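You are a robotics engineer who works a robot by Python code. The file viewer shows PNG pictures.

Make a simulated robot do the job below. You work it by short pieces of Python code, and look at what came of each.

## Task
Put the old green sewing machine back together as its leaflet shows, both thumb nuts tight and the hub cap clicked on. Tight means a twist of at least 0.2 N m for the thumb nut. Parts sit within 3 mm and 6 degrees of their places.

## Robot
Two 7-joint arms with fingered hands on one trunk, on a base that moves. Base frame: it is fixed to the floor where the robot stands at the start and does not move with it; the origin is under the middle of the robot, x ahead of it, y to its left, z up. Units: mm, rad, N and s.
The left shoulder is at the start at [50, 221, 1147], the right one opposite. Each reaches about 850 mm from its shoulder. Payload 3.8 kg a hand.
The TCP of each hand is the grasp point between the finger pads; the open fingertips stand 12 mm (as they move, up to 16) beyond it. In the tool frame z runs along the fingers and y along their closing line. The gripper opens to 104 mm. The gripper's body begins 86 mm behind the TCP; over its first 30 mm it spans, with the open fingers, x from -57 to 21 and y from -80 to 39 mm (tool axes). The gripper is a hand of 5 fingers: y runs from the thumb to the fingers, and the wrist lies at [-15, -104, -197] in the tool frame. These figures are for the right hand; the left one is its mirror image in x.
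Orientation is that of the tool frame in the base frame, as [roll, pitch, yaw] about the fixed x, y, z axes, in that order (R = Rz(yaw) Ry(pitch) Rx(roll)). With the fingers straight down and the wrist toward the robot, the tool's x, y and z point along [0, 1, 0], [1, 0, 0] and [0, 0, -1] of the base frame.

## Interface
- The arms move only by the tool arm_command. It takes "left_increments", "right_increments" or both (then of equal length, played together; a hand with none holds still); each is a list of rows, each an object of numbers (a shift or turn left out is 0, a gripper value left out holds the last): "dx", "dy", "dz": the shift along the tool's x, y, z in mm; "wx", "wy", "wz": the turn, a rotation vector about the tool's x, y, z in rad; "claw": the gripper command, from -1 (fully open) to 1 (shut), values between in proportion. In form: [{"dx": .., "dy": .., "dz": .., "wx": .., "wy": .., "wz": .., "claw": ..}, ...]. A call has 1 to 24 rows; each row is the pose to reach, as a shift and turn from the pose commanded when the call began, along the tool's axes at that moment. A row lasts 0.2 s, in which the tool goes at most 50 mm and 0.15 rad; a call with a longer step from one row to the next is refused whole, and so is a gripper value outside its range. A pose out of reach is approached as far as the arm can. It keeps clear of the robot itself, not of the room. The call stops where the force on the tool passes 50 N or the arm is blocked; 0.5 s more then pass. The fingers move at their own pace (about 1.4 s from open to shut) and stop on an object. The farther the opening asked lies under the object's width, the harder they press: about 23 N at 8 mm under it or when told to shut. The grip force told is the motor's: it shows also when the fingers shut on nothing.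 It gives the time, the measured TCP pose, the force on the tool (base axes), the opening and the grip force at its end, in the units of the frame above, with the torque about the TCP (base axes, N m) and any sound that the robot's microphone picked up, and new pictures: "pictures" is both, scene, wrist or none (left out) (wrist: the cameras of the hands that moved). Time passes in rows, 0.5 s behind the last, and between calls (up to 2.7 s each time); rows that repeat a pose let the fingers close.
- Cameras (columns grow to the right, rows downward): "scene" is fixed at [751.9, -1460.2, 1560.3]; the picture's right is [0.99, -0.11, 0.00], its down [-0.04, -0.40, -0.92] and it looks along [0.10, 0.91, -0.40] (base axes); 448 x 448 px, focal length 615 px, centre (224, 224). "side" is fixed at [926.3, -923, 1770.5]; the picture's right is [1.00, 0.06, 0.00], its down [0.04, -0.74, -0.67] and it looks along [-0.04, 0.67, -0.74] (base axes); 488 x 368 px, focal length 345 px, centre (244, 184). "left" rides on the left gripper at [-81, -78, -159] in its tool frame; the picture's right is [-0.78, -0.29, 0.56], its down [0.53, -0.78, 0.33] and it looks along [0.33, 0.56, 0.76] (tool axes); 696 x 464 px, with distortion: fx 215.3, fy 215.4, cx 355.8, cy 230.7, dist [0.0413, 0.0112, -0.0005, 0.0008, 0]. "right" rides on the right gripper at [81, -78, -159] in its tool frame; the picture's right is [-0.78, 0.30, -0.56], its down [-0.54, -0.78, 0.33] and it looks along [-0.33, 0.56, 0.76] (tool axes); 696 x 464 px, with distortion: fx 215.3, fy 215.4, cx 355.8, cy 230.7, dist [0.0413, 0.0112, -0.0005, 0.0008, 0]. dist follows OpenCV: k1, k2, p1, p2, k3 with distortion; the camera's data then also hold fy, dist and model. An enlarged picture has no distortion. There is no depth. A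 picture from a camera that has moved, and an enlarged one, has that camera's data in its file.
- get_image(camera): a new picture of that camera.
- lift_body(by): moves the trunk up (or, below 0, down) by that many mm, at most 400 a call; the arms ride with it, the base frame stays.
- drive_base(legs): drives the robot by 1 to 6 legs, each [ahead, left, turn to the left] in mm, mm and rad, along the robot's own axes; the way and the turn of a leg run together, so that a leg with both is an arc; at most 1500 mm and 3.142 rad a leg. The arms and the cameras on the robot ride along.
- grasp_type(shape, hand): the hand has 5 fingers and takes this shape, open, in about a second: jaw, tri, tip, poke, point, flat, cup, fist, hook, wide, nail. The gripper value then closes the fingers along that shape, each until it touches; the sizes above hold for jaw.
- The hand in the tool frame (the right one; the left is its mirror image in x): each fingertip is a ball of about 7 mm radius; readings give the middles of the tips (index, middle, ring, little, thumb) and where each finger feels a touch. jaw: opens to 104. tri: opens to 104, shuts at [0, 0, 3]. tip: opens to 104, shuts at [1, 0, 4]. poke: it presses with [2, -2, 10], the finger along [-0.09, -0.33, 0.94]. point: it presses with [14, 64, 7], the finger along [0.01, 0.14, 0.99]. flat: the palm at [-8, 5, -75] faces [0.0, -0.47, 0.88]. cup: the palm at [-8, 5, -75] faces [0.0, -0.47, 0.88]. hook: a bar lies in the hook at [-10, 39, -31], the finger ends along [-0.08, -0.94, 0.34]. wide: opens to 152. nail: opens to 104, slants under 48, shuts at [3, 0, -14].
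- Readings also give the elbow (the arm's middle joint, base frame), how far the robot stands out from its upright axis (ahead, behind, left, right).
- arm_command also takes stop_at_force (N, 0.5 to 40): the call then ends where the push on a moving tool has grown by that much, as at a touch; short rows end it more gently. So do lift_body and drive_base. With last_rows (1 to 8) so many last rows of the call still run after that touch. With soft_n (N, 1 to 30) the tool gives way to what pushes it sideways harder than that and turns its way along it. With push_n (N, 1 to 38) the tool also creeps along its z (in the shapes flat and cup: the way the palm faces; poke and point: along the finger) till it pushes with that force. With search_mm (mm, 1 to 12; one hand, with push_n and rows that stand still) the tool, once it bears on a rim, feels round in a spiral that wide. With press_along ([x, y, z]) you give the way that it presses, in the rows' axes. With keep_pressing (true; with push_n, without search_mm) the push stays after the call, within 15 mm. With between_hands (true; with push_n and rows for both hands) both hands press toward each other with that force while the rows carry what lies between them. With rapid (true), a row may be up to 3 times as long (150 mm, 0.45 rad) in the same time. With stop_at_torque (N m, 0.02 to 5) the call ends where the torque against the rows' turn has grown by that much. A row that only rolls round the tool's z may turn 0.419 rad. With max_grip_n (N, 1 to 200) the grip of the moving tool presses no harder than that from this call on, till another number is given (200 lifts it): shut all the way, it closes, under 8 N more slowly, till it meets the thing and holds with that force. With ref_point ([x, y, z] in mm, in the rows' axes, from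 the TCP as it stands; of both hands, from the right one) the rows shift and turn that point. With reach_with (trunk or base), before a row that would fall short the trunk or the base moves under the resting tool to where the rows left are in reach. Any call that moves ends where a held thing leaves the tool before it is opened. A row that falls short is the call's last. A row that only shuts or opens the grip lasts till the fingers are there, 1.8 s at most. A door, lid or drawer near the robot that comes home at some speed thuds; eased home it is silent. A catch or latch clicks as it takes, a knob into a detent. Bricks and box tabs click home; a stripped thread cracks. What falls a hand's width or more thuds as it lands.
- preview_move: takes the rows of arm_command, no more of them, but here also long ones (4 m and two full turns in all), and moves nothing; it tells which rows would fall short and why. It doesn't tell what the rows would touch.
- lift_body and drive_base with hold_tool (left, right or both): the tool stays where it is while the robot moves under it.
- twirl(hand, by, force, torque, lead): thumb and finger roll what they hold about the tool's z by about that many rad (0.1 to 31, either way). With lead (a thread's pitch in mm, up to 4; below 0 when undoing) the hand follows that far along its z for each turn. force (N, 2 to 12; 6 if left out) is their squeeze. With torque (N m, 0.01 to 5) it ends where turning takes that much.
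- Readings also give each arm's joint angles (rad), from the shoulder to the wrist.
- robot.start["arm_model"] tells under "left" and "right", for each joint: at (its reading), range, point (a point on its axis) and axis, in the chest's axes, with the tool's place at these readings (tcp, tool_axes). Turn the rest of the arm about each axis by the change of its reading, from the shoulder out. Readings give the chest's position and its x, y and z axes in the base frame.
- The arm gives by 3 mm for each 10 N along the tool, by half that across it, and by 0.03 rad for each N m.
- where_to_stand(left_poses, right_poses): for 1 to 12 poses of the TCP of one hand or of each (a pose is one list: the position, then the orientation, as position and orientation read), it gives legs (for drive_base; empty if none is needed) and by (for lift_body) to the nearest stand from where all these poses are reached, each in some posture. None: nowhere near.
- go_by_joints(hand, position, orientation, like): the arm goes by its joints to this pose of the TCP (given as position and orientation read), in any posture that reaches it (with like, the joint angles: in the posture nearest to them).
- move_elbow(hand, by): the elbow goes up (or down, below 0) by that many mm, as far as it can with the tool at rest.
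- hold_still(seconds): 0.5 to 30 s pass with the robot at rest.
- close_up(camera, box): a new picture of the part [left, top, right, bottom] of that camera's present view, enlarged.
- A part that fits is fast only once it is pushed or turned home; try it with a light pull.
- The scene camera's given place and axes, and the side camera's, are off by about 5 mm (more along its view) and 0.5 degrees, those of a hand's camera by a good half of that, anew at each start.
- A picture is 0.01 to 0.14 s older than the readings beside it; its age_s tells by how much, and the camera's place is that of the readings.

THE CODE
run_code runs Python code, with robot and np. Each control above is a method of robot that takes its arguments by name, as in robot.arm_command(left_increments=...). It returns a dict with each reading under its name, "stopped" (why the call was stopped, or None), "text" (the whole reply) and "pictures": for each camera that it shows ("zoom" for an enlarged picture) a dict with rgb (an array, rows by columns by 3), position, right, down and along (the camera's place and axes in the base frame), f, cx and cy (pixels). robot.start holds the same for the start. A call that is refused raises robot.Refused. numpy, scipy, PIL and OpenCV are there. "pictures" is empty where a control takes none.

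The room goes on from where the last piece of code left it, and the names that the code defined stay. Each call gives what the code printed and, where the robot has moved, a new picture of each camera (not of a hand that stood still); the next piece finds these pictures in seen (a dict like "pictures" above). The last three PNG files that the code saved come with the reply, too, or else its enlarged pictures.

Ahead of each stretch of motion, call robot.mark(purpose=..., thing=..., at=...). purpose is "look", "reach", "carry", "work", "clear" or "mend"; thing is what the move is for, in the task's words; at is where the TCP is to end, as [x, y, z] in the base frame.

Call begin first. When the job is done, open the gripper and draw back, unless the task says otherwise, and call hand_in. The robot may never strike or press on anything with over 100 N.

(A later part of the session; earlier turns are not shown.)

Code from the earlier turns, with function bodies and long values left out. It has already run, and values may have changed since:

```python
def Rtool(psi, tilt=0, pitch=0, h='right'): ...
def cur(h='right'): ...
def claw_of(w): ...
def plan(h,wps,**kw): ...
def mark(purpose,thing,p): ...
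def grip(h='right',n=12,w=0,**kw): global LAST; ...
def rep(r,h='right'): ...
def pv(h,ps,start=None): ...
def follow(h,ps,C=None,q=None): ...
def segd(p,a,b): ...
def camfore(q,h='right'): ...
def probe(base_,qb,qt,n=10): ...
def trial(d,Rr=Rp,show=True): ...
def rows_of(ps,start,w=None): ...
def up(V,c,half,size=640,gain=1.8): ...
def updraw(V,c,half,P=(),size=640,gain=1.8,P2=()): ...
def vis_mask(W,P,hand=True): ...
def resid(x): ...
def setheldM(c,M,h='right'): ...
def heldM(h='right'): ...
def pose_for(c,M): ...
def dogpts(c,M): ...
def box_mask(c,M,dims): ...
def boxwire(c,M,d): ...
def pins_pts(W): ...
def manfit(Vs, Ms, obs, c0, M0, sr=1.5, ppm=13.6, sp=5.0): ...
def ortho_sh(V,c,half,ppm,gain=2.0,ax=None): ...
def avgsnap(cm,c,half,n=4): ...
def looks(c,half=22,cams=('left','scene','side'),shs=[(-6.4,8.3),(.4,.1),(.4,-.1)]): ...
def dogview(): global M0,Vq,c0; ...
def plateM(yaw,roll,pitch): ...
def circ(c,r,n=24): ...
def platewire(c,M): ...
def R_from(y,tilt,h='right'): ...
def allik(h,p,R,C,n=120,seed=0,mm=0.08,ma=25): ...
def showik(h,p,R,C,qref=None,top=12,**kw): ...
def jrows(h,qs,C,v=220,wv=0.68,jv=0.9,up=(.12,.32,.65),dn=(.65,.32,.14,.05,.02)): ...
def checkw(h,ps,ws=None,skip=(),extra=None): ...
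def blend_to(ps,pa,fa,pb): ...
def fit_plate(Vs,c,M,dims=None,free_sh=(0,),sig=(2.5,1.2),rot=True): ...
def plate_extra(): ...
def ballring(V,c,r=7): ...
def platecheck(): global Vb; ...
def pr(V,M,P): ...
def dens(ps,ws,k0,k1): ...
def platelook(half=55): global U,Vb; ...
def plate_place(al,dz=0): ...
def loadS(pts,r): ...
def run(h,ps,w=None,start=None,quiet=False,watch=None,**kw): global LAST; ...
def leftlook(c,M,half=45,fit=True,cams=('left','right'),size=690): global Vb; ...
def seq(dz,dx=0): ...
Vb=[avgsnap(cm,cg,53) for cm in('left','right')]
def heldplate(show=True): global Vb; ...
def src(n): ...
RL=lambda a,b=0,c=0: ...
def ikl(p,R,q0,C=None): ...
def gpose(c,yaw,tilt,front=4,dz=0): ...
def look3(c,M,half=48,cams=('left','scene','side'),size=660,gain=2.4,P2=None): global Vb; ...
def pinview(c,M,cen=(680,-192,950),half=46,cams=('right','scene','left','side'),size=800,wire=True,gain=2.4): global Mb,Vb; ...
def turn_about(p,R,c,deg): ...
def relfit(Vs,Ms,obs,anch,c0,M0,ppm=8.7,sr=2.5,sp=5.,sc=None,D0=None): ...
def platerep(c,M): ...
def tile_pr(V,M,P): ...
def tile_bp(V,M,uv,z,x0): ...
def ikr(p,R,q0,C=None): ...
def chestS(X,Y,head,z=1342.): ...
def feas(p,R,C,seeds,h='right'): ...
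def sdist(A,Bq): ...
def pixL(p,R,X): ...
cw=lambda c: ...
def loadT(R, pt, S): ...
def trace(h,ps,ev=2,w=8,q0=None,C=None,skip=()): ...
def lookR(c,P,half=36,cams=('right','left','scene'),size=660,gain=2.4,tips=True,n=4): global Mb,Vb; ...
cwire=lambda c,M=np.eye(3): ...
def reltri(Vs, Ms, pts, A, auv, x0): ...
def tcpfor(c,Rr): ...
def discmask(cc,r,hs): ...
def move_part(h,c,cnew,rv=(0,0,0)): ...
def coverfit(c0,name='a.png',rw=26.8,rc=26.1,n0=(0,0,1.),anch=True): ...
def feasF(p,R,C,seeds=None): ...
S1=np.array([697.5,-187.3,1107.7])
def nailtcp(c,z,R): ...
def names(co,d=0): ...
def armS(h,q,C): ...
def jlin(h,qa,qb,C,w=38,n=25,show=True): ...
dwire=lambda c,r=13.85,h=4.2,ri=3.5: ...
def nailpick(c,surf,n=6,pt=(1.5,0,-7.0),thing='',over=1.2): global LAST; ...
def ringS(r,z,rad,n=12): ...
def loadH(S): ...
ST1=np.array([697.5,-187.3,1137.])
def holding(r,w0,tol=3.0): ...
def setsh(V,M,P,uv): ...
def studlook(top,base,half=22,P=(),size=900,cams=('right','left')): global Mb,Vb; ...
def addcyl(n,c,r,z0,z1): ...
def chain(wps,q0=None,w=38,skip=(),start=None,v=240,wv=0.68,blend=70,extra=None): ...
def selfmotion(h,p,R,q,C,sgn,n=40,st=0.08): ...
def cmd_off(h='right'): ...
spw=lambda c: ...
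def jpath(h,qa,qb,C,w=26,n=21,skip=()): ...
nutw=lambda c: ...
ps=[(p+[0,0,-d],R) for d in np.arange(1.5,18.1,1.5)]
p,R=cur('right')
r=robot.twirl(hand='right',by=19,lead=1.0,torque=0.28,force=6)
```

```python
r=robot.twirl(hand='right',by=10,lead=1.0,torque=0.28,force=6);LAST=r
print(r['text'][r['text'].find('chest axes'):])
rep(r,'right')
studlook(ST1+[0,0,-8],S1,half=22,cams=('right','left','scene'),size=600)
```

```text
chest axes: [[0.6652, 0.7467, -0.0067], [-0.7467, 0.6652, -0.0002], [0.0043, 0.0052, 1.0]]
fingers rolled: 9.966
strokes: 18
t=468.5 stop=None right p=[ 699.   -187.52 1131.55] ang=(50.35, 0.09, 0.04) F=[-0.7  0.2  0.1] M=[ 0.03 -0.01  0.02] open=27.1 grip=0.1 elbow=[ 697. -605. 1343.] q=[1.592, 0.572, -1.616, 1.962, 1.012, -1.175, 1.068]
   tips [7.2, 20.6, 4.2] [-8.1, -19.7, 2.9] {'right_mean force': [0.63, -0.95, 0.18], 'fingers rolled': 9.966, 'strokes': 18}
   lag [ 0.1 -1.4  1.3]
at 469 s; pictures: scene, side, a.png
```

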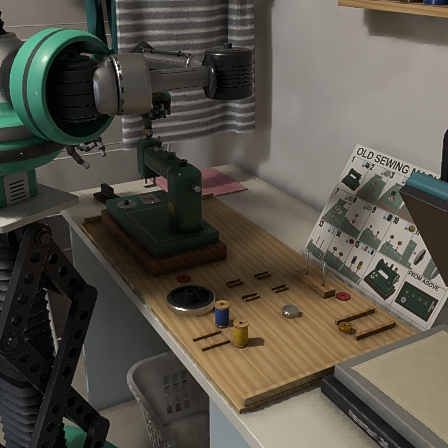

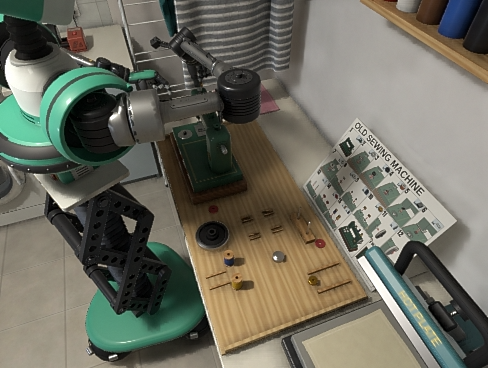

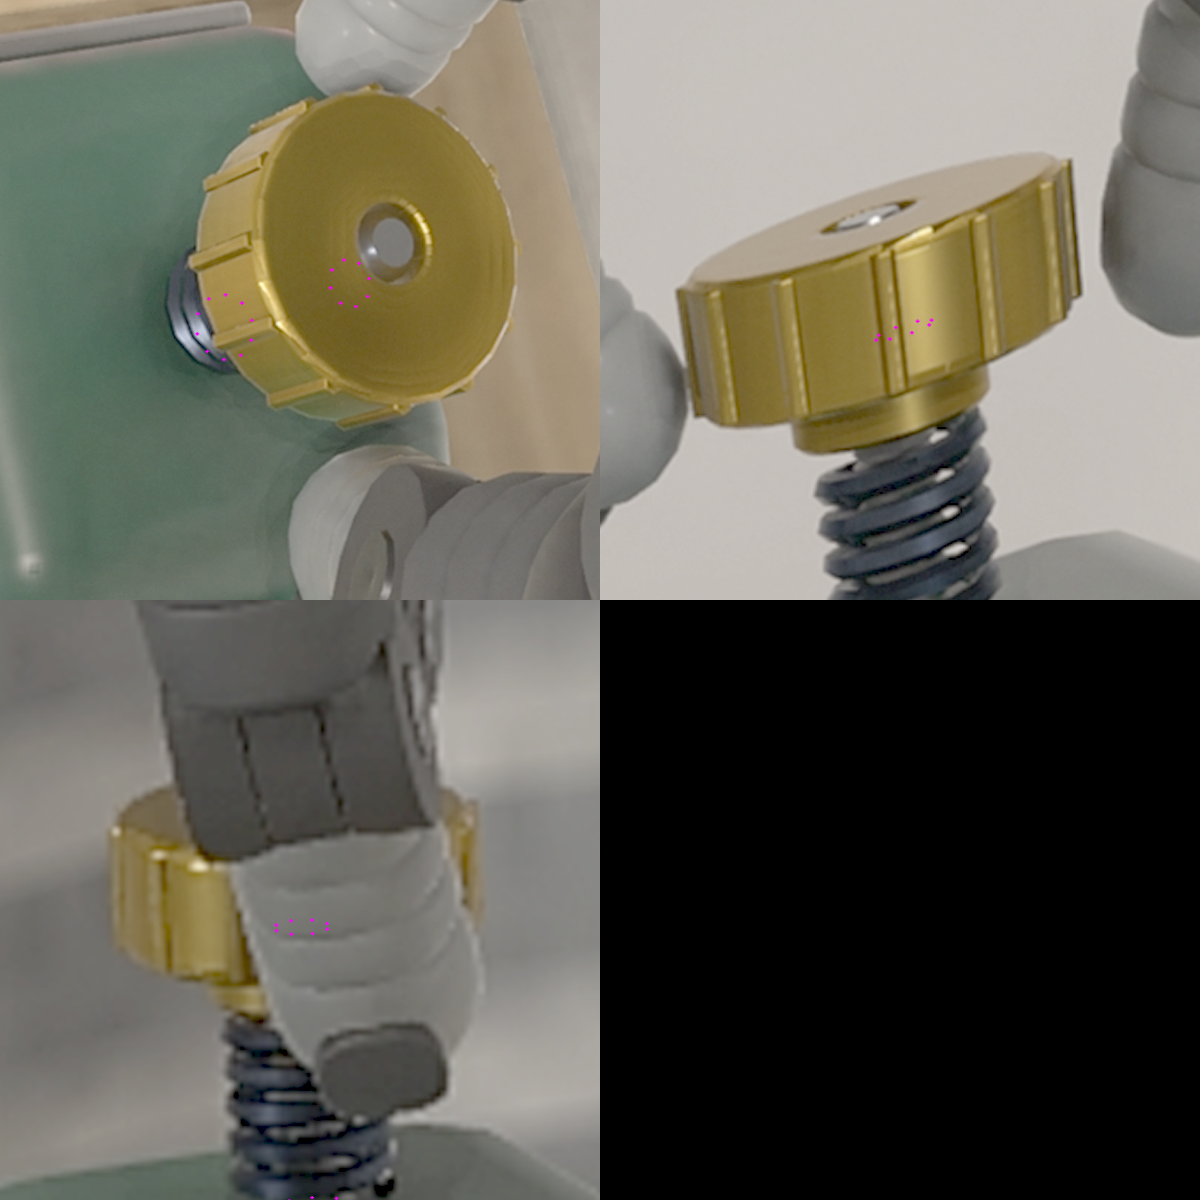

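```python
p,R=cur('right')
mark('work','thumb nut',p+[0,0,2])
r=robot.arm_command(right_increments=[{'dz':-2.0,'claw':claw_of(31)},{'dz':-2.0,'claw':claw_of(31)}],max_grip_n=15);LAST=r;rep(r,'right')
r=grip('right',15)
studlook(ST1+[0,0,-8],S1,half=22,cams=('right','left'),size=600)
print(r['text'][r['text'].find('right_position'):])
```

```text
t=469.3 stop=None right p=[ 699.69 -187.54 1134.51] ang=(50.32, -0.02, 0.04) F=[0.1 0.6 0.1] M=[-0.02  0.01  0.  ] open=31.0 grip=0.0 elbow=[ 698. -607. 1345.] q=[1.595, 0.572, -1.613, 1.962, 1.018, -1.176, 1.065]
   tips [0.9, 22.9, 3.7] [0.0, -22.6, 3.2] {"right joints allow a turn about the tool's z of": [2.443, -3.316]}
   lag [-0.5 -1.2  0.5]
t=470.6 stop=None right p=[ 699.75 -188.44 1133.43] ang=(50.28, 0.07, -0.03) F=[ 1.8 -2.3  0.1] M=[ 0.02 -0.02 -0.06] open=19.9 grip=14.8 elbow=[ 698. -607. 1345.] q=[1.593, 0.572, -1.614, 1.96, 1.016, -1.178, 1.066]
   tips [1.2, 16.0, 3.5] [-0.6, -17.7, 2.5] {'right_mean force': [0.62, -0.21, 0.14], 'right_touch': [[2.1, 12.0, 4.6], None, None, None, [0.9, -12.4, 3.4]], "right joints allow a turn about the tool's z of": [2.443, -3.316]}
   lag [-0.8 -0.   1.3]
right_position: [718.6, 104.6, 1134.2]
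right_orientation: [3.141, -0.002, 2.859]
right_wrist_force: [2.6, -1.4, 0.1]
right_mean force: [0.62, -0.21, 0.14]
right_torque: [0.03, -0.01, -0.06]
right_opening: 19.9
right_finger_force: 14.8
right_shape: tip
right_fingertips: [[1.2, 16.0, 3.5], [-9.5, -2.9, -52.1], [-25.2, -8.3, -60.4], [-35.9, -8.5, -65.6], [-0.6, -17.7, 2.5]]
right_touch: [[2.1, 12.0, 4.6], -, -, -, [0.9, -12.4, 3.4]]
right_joint angles: [1.593, 0.572, -1.614, 1.96, 1.016, -1.178, 1.066]
right_elbow: [882.4, -278.8, 1345.4]
right joints allow a turn about the tool's z of: [2.443, -3.316]
trunk travel left (down, up): [-410.0, 46.0]
robot x, y, heading: [433.9, -244.9, 0.844]
stands out: [501.0, 353.0, 579.0, 411.0]
chest position: [415.2, -265.8, 1342.2]
chest axes: [[0.6652, 0.7466, -0.0068], [-0.7466, 0.6653, 0.0004], [0.0048, 0.0048, 1.0]]
at 471 s; pictures: scene, right, side, a.png
```

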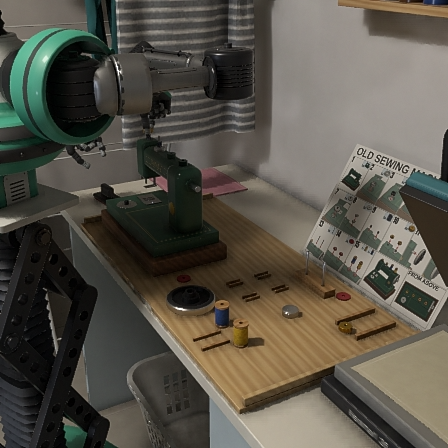

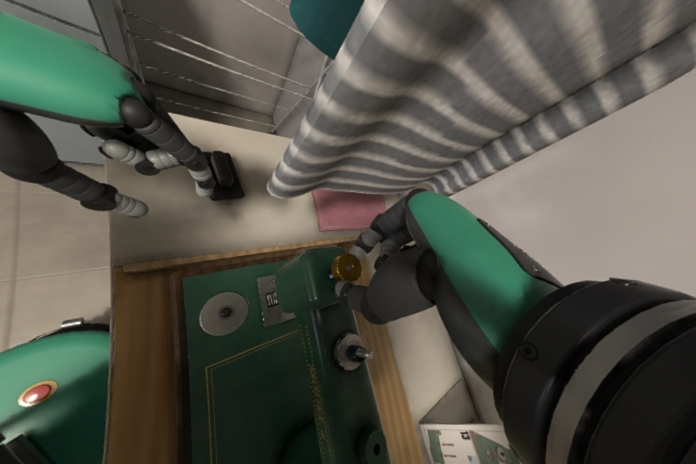

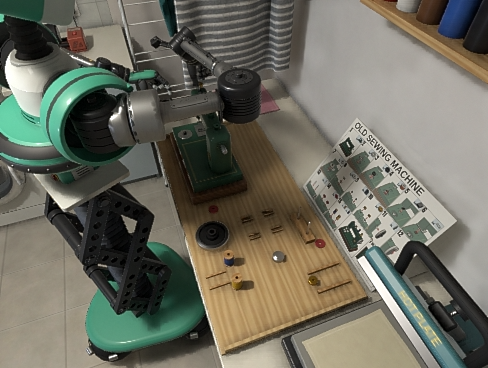

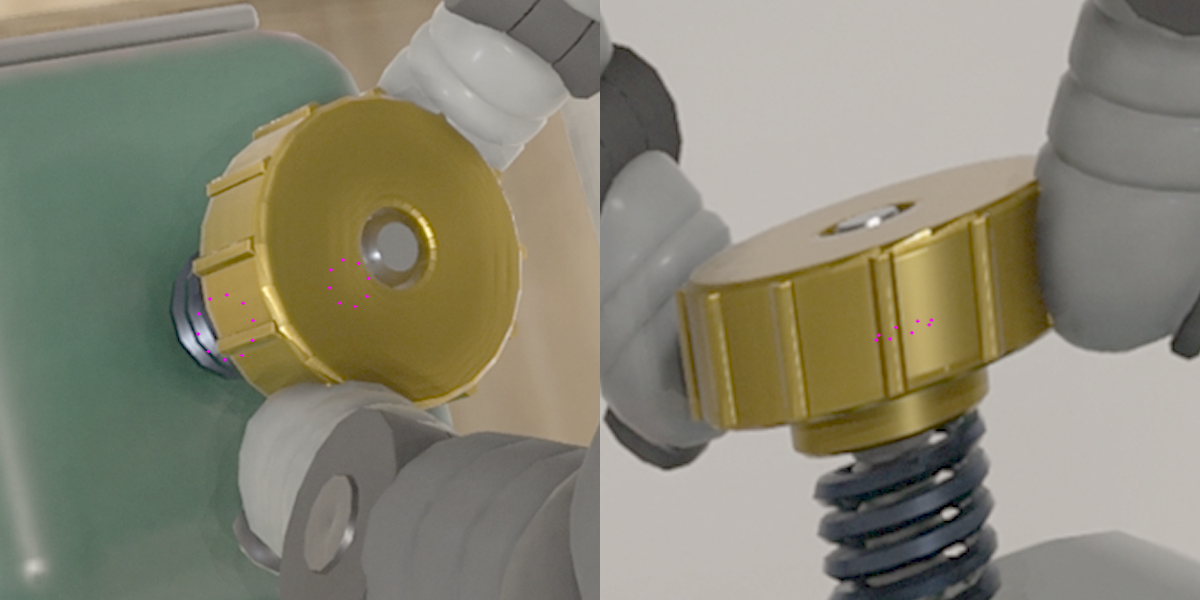

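```python
p,R=cur('right')
n1=tile_bp(Vb[0],Mb[0],(399,247),1136.3,ST1);ct=R.T@(n1-p);print(n1.round(1),ct.round(2))
ref=[float(np.clip(ct[0]-0.3,-2,2)),float(np.clip(ct[1],-2,2)),3.0]
rows=[{'wz':0.025*k} for k in range(1,25)]
print(robot.preview_move(right_increments=rows)['text'][:200])
r=robot.arm_command(right_increments=rows,stop_at_torque=0.28,ref_point=ref,max_grip_n=15);LAST=r;rep(r,'right')
studlook(ST1+[0,0,-8],S1,half=22,cams=('right','left'),size=600)
```

```text
[ 698.3 -185.9 1136.3] [ 2.76  1.04 -2.87]
every row is in reach
right fingertips at the last pose, as now bent (base frame): [[728.0, 116.0, 1131.0], [720.0, 97.0, 1187.0], [726.0, 81.0, 1195.0], [733.0, 72.0, 1201.0], [703.0, 94.0, 1132.0]]
t=478.2 stop=None right p=[ 700.01 -192.44 1135.17] ang=(15.81, 0.21, 0.22) F=[  1.3 -12.3   0.2] M=[ 0.   -0.02  0.18] open=17.9 grip=15.6 elbow=[ 693. -552. 1346.] q=[1.574, 0.387, -1.613, 1.895, 0.909, -1.597, 1.667]
   tips [0.4, 14.0, 3.4] [-2.2, -17.3, 2.4] {'right_touch': [[1.7, 10.1, 2.2], None, None, None, [1.1, -13.2, 3.0]], "right joints allow a turn about the tool's z of": [1.745, -4.014]}
   lag [-2.2  3.3 -0.2]
at 478 s; pictures: scene, right, side, a.png
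```

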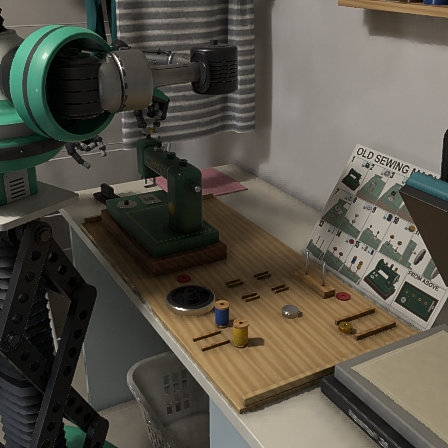

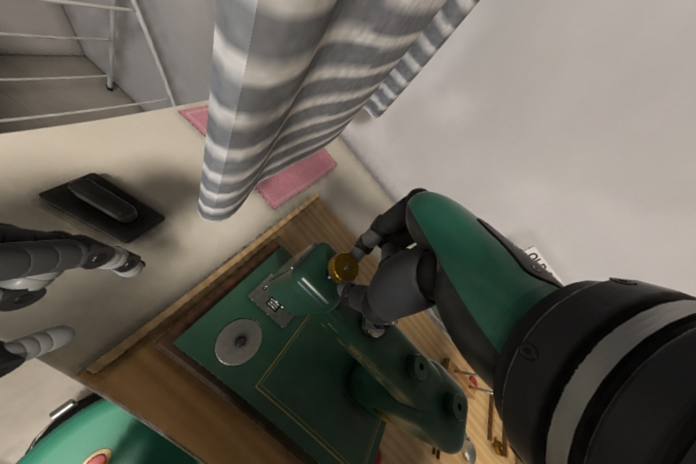

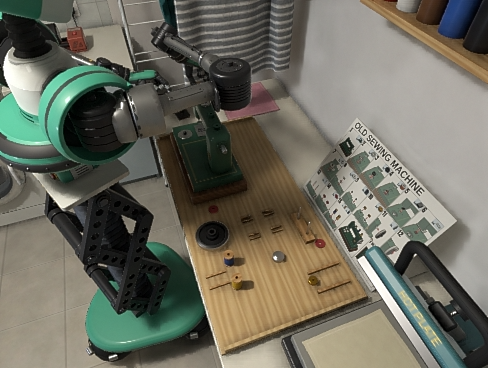

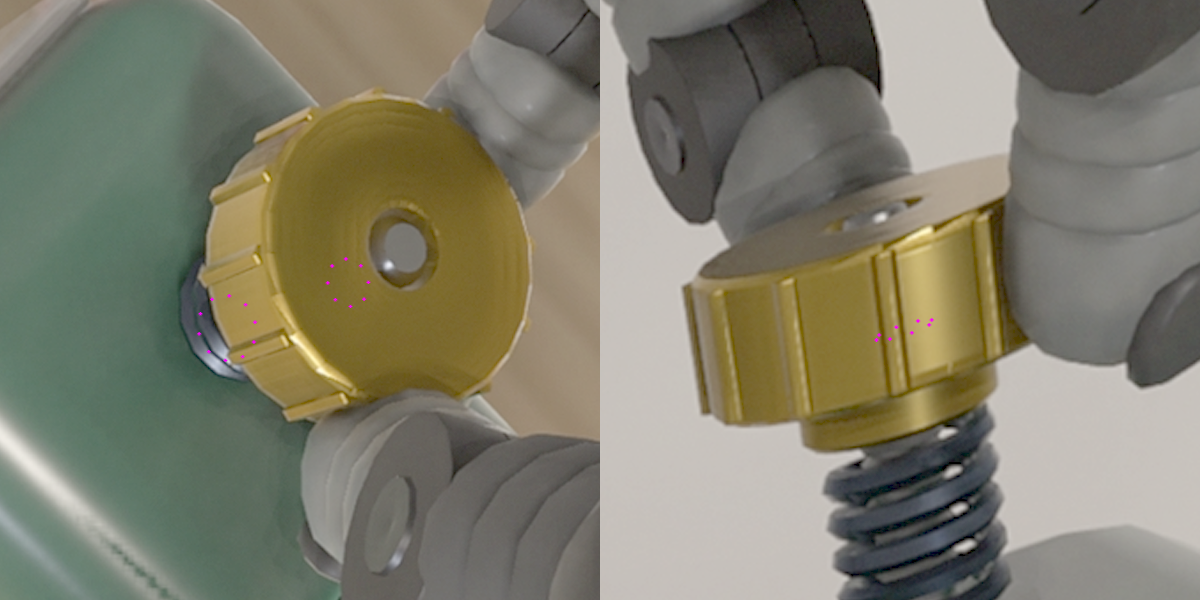

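```python
p,R=cur('right')
mark('work','thumb nut',[698.3,-185.6,1133.6])
r=robot.arm_command(right_increments=[{'claw':claw_of(36)}]);LAST=r;rep(r,'right')
ps=plan('right',[([698.3,-185.6,1133.6],Rtool(50,0))],v=100,wv=0.6)
r=run('right',ps)
studlook(ST1+[0,0,-8],S1,half=26,cams=('right','left','scene'),size=600)
p,R=cur('right');print([tile_pr(Vb[0],Mb[0],p+R@np.array([x,0,-(1136.3-p[2])])).round(0) for x in (0,1)])
```

```text
t=480.2 stop=None right p=[ 700.74 -190.17 1133.05] ang=(15.85, 0.12, 0.22) F=[0.1 0.7 0.7] M=[ 0.02  0.01 -0.04] open=36.2 grip=0.0 elbow=[ 695. -551. 1343.] q=[1.573, 0.387, -1.611, 1.895, 0.908, -1.597, 1.669]
   tips [-0.5, 24.6, 4.9] [-0.4, -25.5, 3.0] {'right_mean force': [1.58, -2.85, 0.42], "right joints allow a turn about the tool's z of": [1.745, -4.014]}
   lag [-2.7  1.2  2.2]
t=482.2 stop=None right p=[ 694.43 -182.77 1134.33] ang=(49.84, 0.08, -0.12) F=[ 0.5 -0.3  0.1] M=[0.01 0.01 0.02] open=36.1 grip=0.1 elbow=[ 700. -599. 1344.] q=[1.578, 0.55, -1.602, 1.955, 1.0, -1.196, 1.084]
   tips [-0.5, 24.6, 4.9] [-0.4, -25.5, 3.0] {"right joints allow a turn about the tool's z of": [2.443, -3.316]}
   lag [ 1.1 -1.5  2. ]
[array([348., 233.]), array([339., 228.])]
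at 482 s; pictures: scene, right, side, a.png
```

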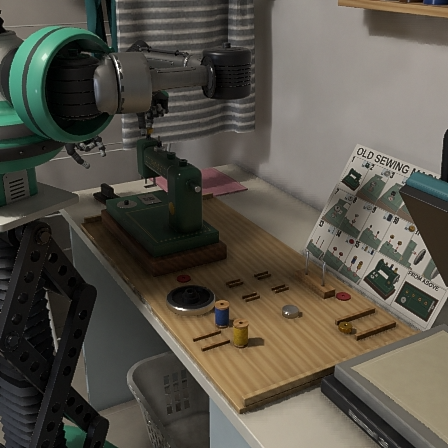

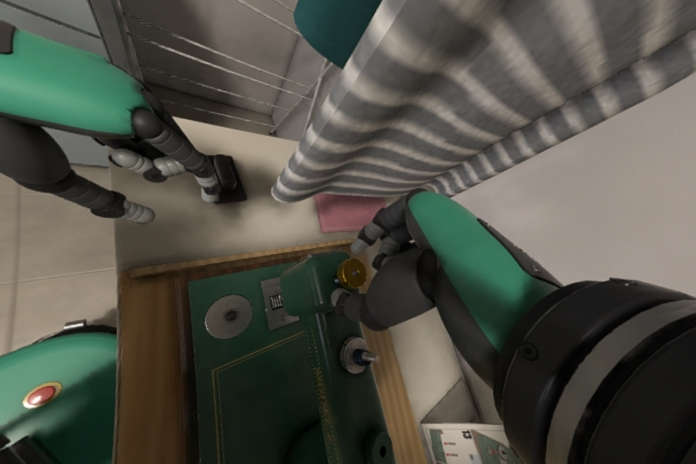

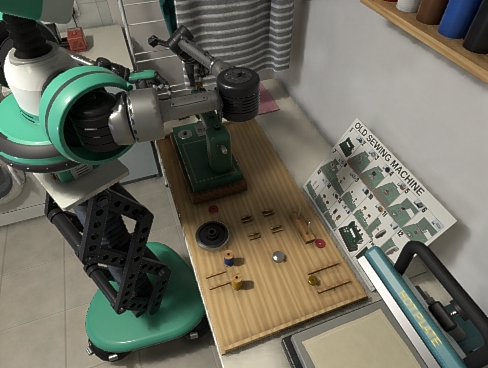

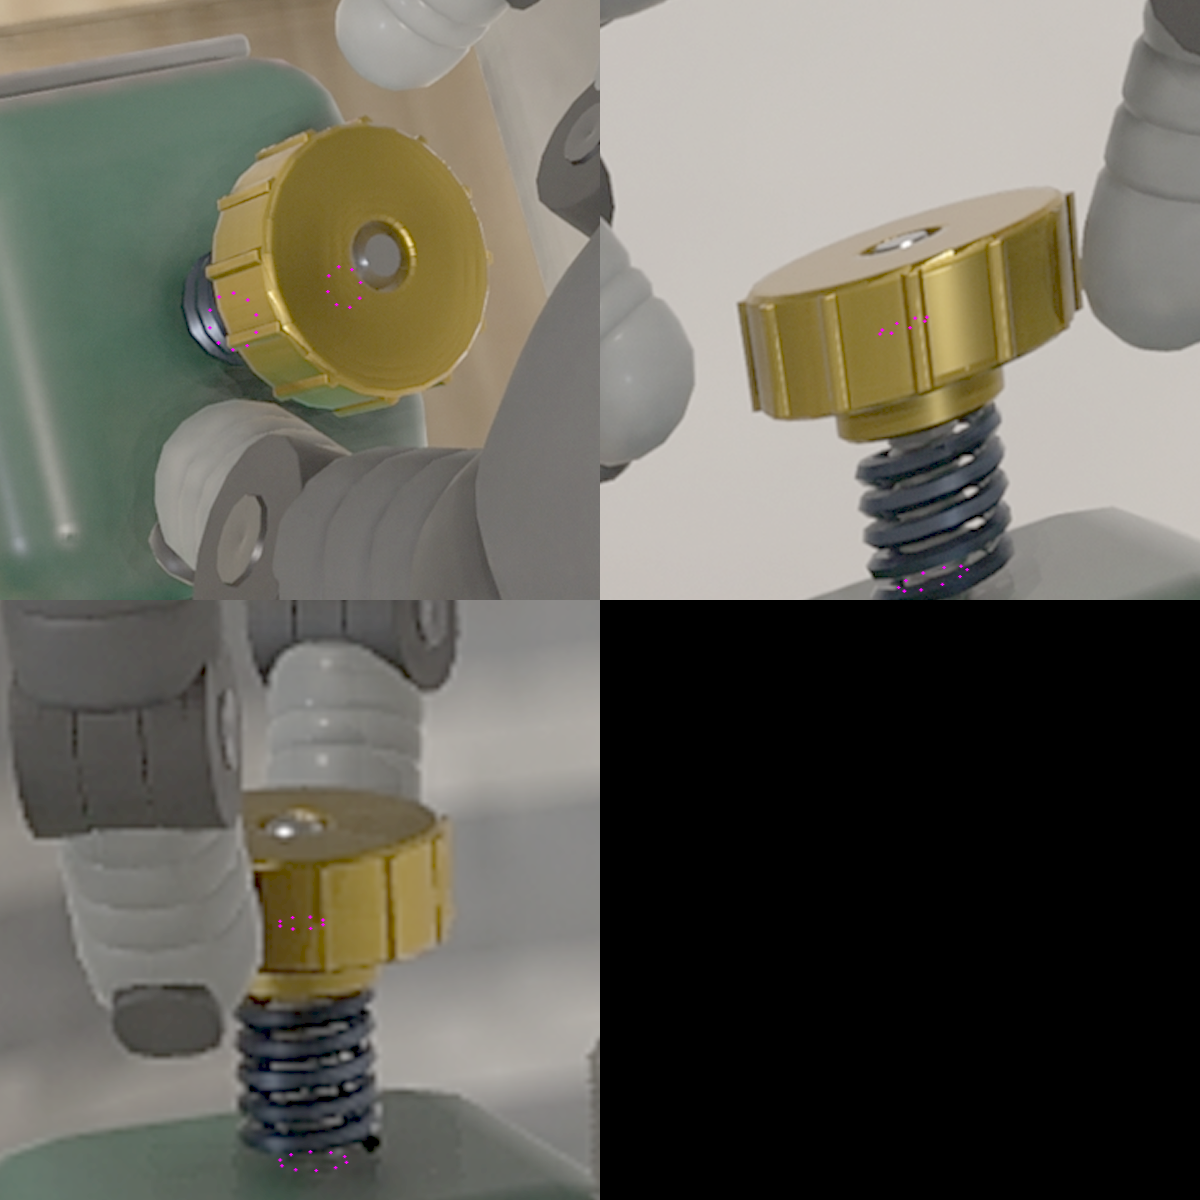

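```python
rows=[{'wz':0.03,'dx':-0.2,'claw':claw_of(31)},{'wz':0.08,'dx':-0.5},{'wz':0.11,'dx':-0.7},{'wz':0.12,'dx':-0.7}]
r=robot.arm_command(right_increments=rows);LAST=r;rep(r,'right')
studlook(ST1+[0,0,-8],S1,half=26,cams=('right','left','scene'),size=600)
p,R=cur('right');print([tile_pr(Vb[0],Mb[0],p+R@np.array([x,y,-(1136.3-p[2])])).round(0) for x,y in ((0,0),(1,0),(0,1))])
```

```text
t=483.3 stop=None right p=[ 695.7  -184.12 1134.01] ang=(42.97, -0.22, -0.18) F=[-0.1 -0.3  0.2] M=[ 0.05 -0.02 -0.02] open=31.5 grip=0.0 elbow=[ 698. -589. 1345.] q=[1.574, 0.524, -1.6, 1.951, 0.963, -1.272, 1.211]
   tips [1.2, 21.9, 3.7] [0.1, -23.1, 3.0] {"right joints allow a turn about the tool's z of": [2.269, -3.491]}
   lag [ 0.4 -0.9  2.2]
[array([358., 246.]), array([350., 241.]), array([362., 237.])]
at 483 s; pictures: scene, right, side, a.png
```

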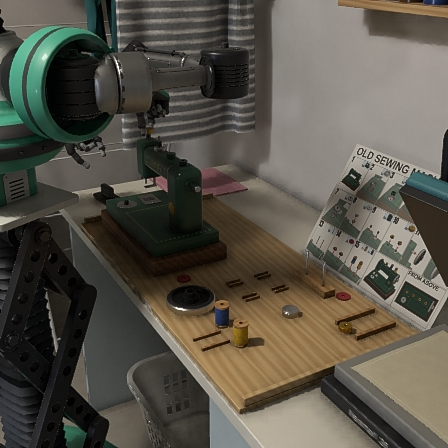

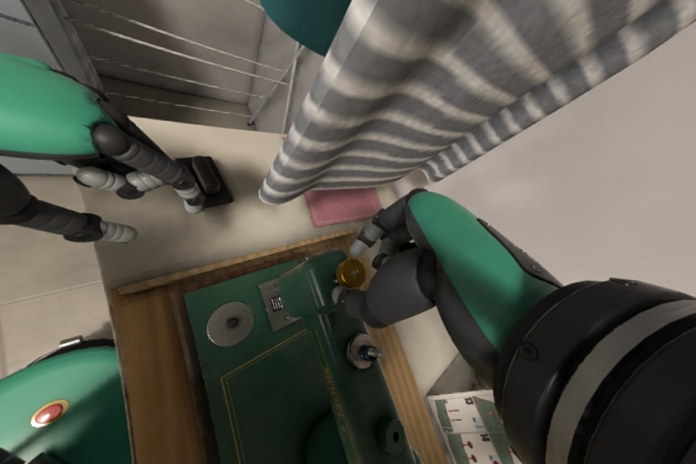

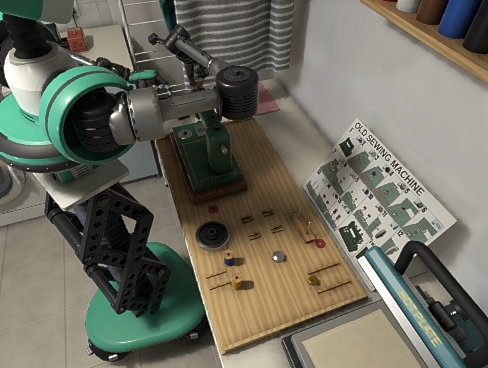

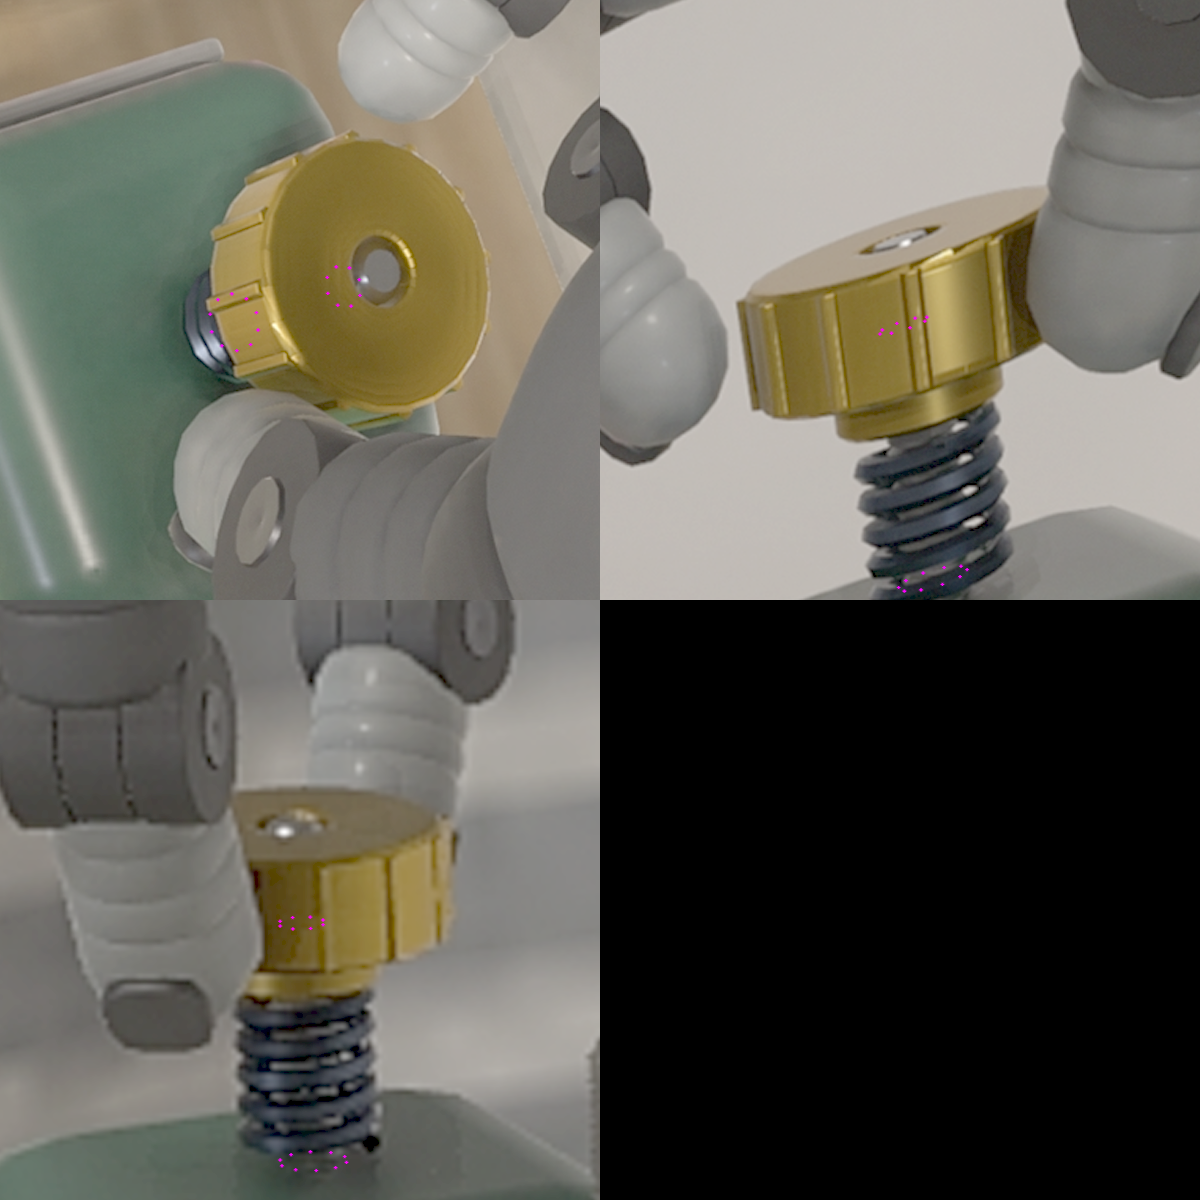

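```python
rows=[{'dx':-1.6,'dy':-0.2},{'dx':-2.6,'dy':-0.3}]
r=robot.arm_command(right_increments=rows);LAST=r;rep(r,'right')
def nutoff(zt,top=ST1,base=S1,half=22):
    studlook(top+[0,0,-8],base,half=half,cams=('right','left'),size=700)
    p,R=cur('right');print([tile_pr(Vb[0],Mb[0],p+R@np.array([x,y,-(zt-p[2])])).round(0) for x,y in ((0,0),(1,0),(0,1))])
nutoff(1136.3)
```

```text
t=484.2 stop=None right p=[ 697.28 -186.24 1135.23] ang=(43.15, -0.13, -0.12) F=[ 0.  -1.  -0.4] M=[-0.02  0.02  0.  ] open=31.4 grip=0.1 elbow=[ 697. -595. 1342.] q=[1.574, 0.534, -1.599, 1.958, 0.965, -1.271, 1.206]
   tips [1.2, 21.9, 3.7] [0.1, -23.1, 3.0] {"right joints allow a turn about the tool's z of": [2.269, -3.491]}
   lag [ 0.4 -1.2  0.9]
[array([455., 298.]), array([444., 291.]), array([459., 286.])]
at 484 s; pictures: scene, side, a.png
```

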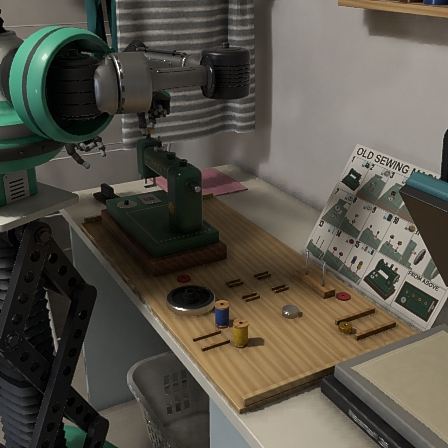

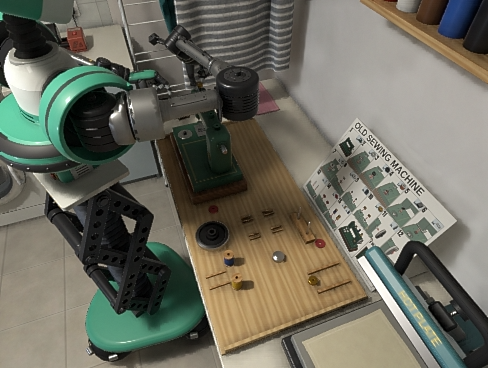

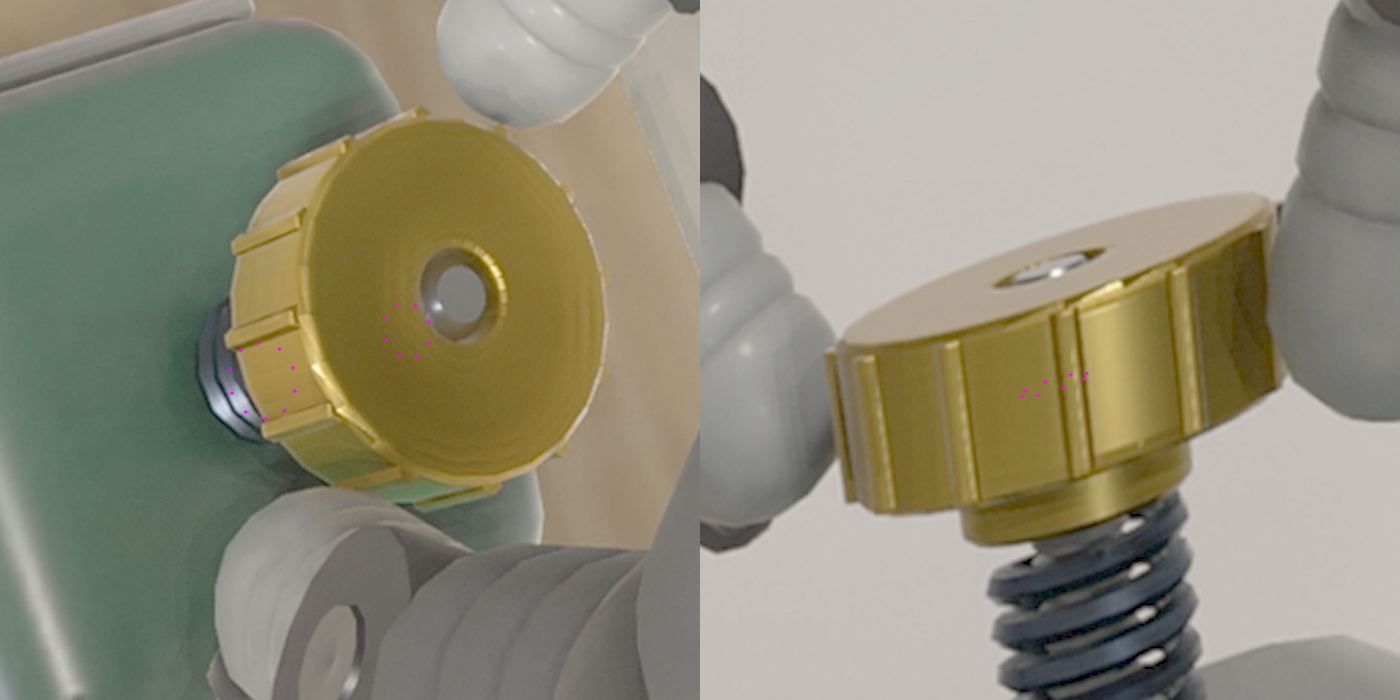

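```python
r=grip('right',200)
rows=[{'wz':0.025*k} for k in range(1,15)]
r=robot.arm_command(right_increments=rows,stop_at_torque=0.28);LAST=r;rep(r,'right')
print([robot.get_image(camera='side').get('right_torque') for i in range(6)])
nutoff(1136.3)
```

```text
t=485.5 stop=None right p=[ 699.48 -187.77 1133.89] ang=(42.87, -0.12, -0.01) F=[-0.4 -2.8 -0.2] M=[-0.03 -0.07 -0.08] open=20.0 grip=23.1 elbow=[ 701. -593. 1344.] q=[1.574, 0.536, -1.6, 1.958, 0.963, -1.272, 1.208]
   tips [2.7, 15.8, 4.2] [-2.1, -17.1, 2.4] {'right_mean force': [0.2, -1.34, 0.01], 'right_touch': [[3.2, 12.2, 4.5], None, None, None, [-0.5, -12.6, 3.4]], "right joints allow a turn about the tool's z of": [2.269, -3.491]}
   lag [-2.1  0.9  2. ]
t=490.1 stop=None right p=[ 696.35 -187.09 1134.53] ang=(23.81, -0.04, -0.36) F=[-0.1 -2.7 -0.5] M=[ 0.01 -0.01  0.23] open=18.4 grip=22.8 elbow=[ 694. -562. 1345.] q=[1.58, 0.424, -1.607, 1.915, 0.922, -1.504, 1.543]
   tips [1.7, 15.1, 3.0] [1.8, -19.0, 3.1] {'right_touch': [[1.1, 12.6, 2.8], None, None, None, [2.3, -13.9, 2.8]], "right joints allow a turn about the tool's z of": [1.92, -3.84]}
   lag [ 0.9 -0.1  1.4]
[None, None, None, None, None, None]
[array([451., 319.]), array([440., 312.]), array([456., 306.])]
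at 490 s; pictures: scene, right, side, a.png
```

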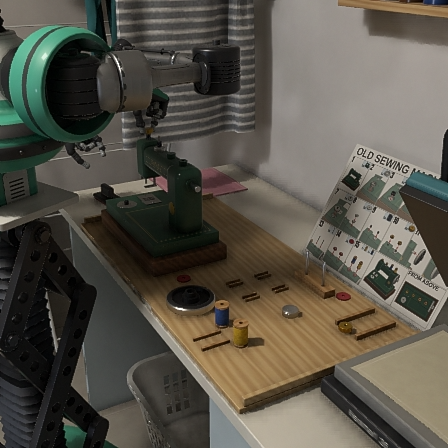

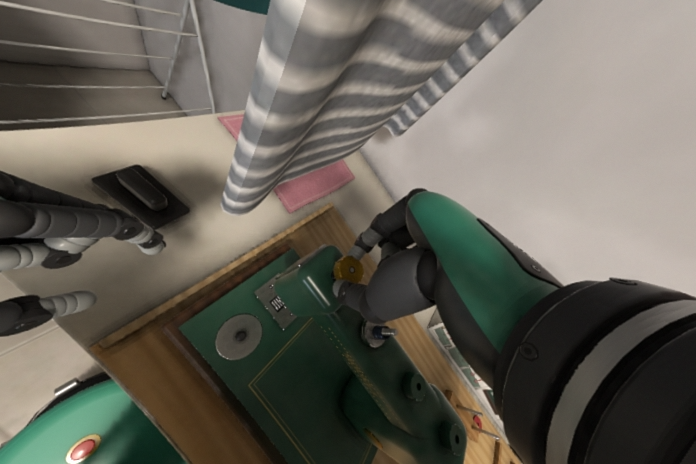

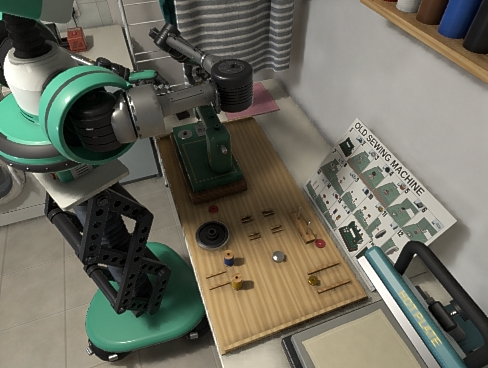

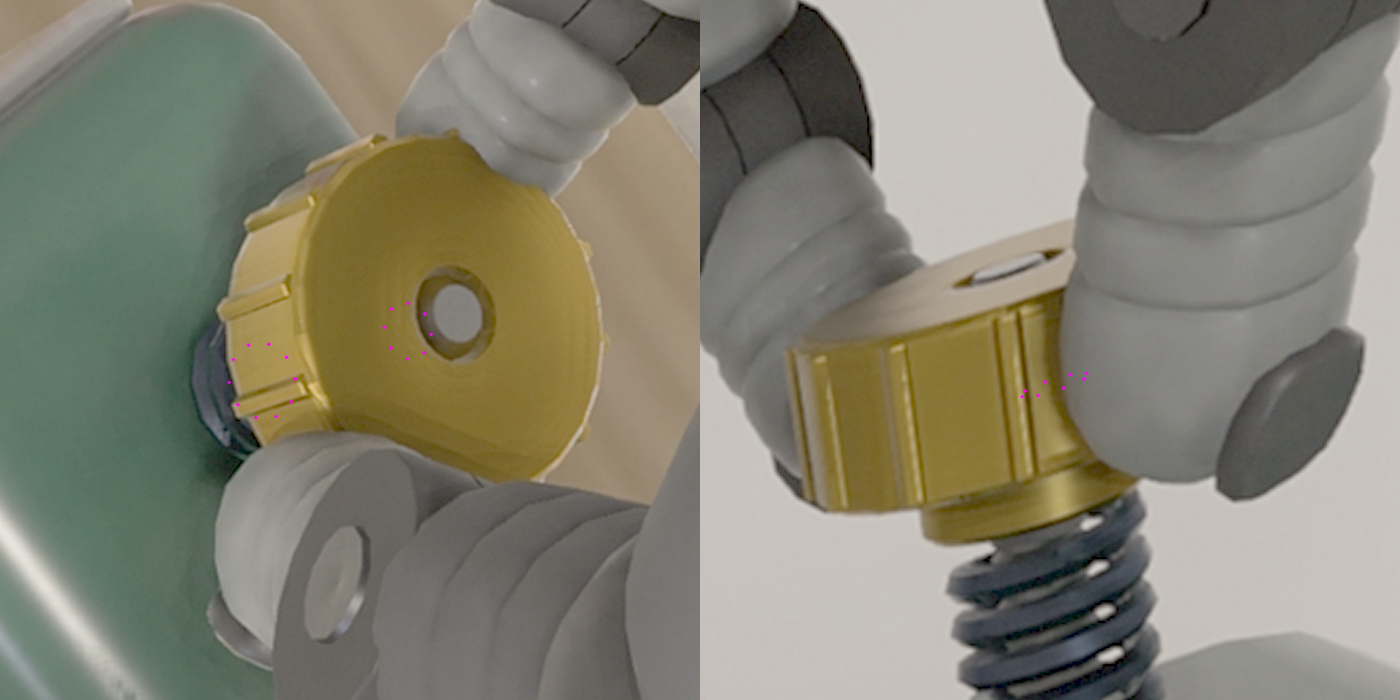

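```python
out=[]
for i in range(4):
    r=robot.hold_still(seconds=0.5);out.append(r['right_torque']);LAST=r
print(out,r['right_mean force'],r['clock'])
print(r['text'])
```

```text
[[-0.04, -0.02, 0.22], [-0.01, -0.01, 0.19], [0.02, 0.04, 0.13], [0.01, 0.0, 0.23]] [0.25, -3.12, 0.33] 492.1
clock: 492.1
left_position: [564.1, 161.3, 1041.6]
left_orientation: [2.69, 0.351, 2.023]
left_wrist_force: [0.1, 0.4, 0.0]
left_mean force: [-0.12, 0.07, -0.03]
left_torque: [-0.03, 0.01, 0.01]
left_opening: 39.2
left_finger_force: 0.2
left_shape: tip
left_fingertips: [[0.3, 27.3, 4.3], [9.4, -3.9, -47.1], [24.6, -6.3, -54.9], [35.9, -8.3, -62.1], [0.8, -28.2, 2.9]]
left_joint angles: [0.347, 1.492, -0.995, 2.297, -0.367, -0.295, 1.943]
left_elbow: [81.1, 126.5, 1308.0]
right_position: [714.5, 105.8, 1134.7]
right_orientation: [-3.134, -0.001, 2.393]
right_wrist_force: [-0.6, -2.5, 0.9]
right_mean force: [0.25, -3.12, 0.33]
right_torque: [0.01, 0.0, 0.23]
right_opening: 18.5
right_finger_force: 22.6
right_shape: tip
right_fingertips: [[1.1, 15.8, 3.6], [-9.0, -2.7, -58.3], [-25.3, -4.2, -66.3], [-37.2, -4.4, -70.8], [1.8, -19.0, 3.1]]
right_touch: [[0.9, 12.3, 3.6], -, -, -, [2.0, -13.7, 2.4]]
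right_joint angles: [1.58, 0.422, -1.607, 1.913, 0.923, -1.506, 1.545]
right_elbow: [862.6, -236.0, 1345.7]
trunk travel left (down, up): [-416.0, 40.0]
robot x, y, heading: [433.8, -244.9, 0.844]
stands out: [493.0, 353.0, 579.0, 366.0]
chest position: [415.1, -267.6, 1345.5]
chest axes: [[0.6651, 0.7467, -0.0054], [-0.7467, 0.6651, 0.0003], [0.0038, 0.0039, 1.0]]
at 492 s; pictures: scene, side
```

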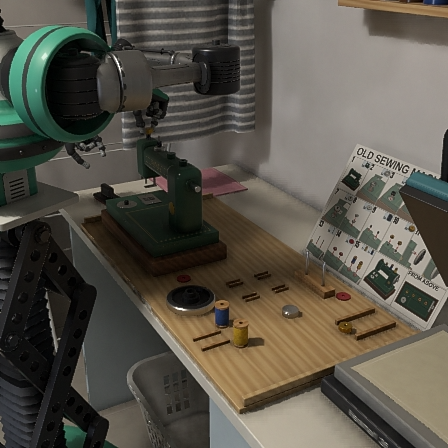

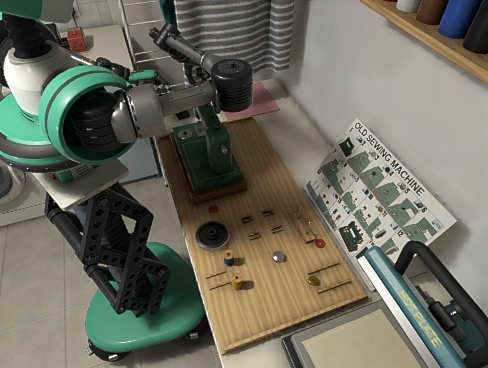

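```python
p,R=cur('right')
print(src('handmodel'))
mark('work','thumb nut',[697.3,-186.3,1134])
r=robot.arm_command(right_increments=[{'claw':claw_of(36)}]);LAST=r;rep(r,'right')
ps=plan('right',[([698.5,-187.5,1152],Rtool(40,0)),([698.5,-187.5,1154],Rtool(60,0))],v=120,wv=0.65,blend=15)
r=run('right',ps,w=60)
r=robot.grasp_type(shape='tri',hand='right');LAST=r;rep(r,'right');print(r['right_fingertips'])
```

```text
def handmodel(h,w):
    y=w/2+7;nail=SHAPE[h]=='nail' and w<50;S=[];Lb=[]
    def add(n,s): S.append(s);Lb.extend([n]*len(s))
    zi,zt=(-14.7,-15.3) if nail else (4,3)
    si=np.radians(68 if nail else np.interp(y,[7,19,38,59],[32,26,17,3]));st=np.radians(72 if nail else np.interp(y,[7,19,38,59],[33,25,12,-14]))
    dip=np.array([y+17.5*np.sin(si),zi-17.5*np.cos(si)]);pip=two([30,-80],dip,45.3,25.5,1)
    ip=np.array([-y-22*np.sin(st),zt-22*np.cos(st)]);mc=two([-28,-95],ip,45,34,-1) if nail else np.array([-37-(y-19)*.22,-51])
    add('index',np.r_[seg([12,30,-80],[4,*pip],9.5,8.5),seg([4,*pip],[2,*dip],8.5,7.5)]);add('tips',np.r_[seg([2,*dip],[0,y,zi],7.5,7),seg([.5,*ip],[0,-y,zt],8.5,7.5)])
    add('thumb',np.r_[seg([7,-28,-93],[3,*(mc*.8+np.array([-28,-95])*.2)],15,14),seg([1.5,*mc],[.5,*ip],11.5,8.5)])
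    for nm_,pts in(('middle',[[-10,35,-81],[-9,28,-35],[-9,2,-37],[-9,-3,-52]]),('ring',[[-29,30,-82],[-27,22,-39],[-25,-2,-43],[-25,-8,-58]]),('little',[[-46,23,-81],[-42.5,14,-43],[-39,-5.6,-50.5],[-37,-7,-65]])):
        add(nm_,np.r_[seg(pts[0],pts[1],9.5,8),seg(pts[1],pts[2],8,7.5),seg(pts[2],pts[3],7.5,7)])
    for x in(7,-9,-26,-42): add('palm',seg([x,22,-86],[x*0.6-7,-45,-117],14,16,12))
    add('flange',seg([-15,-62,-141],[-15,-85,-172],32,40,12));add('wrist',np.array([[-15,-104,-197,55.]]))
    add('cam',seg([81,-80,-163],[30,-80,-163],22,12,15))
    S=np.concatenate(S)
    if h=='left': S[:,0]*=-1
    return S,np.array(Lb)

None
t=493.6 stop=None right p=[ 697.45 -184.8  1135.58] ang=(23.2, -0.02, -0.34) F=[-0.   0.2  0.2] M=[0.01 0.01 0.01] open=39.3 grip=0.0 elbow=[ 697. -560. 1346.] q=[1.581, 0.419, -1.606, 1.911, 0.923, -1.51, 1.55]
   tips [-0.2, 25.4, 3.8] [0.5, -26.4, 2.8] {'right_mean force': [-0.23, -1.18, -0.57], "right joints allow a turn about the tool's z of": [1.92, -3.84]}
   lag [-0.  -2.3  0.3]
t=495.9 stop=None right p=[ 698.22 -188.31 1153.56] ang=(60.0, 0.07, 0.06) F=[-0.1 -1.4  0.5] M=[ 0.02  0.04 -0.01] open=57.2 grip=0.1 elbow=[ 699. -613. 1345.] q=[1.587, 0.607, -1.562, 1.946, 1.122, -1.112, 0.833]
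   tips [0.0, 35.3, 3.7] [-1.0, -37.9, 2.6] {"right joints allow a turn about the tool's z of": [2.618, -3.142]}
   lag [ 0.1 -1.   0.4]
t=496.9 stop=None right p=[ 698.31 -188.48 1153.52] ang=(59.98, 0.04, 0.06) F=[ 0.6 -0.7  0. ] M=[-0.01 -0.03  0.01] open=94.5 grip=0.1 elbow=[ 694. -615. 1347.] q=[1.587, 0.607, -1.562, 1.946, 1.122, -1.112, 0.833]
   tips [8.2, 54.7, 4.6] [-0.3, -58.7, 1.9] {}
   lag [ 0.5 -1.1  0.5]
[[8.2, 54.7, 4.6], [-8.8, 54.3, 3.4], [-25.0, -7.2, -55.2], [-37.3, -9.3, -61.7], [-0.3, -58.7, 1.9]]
at 497 s; pictures: scene, right, side
```

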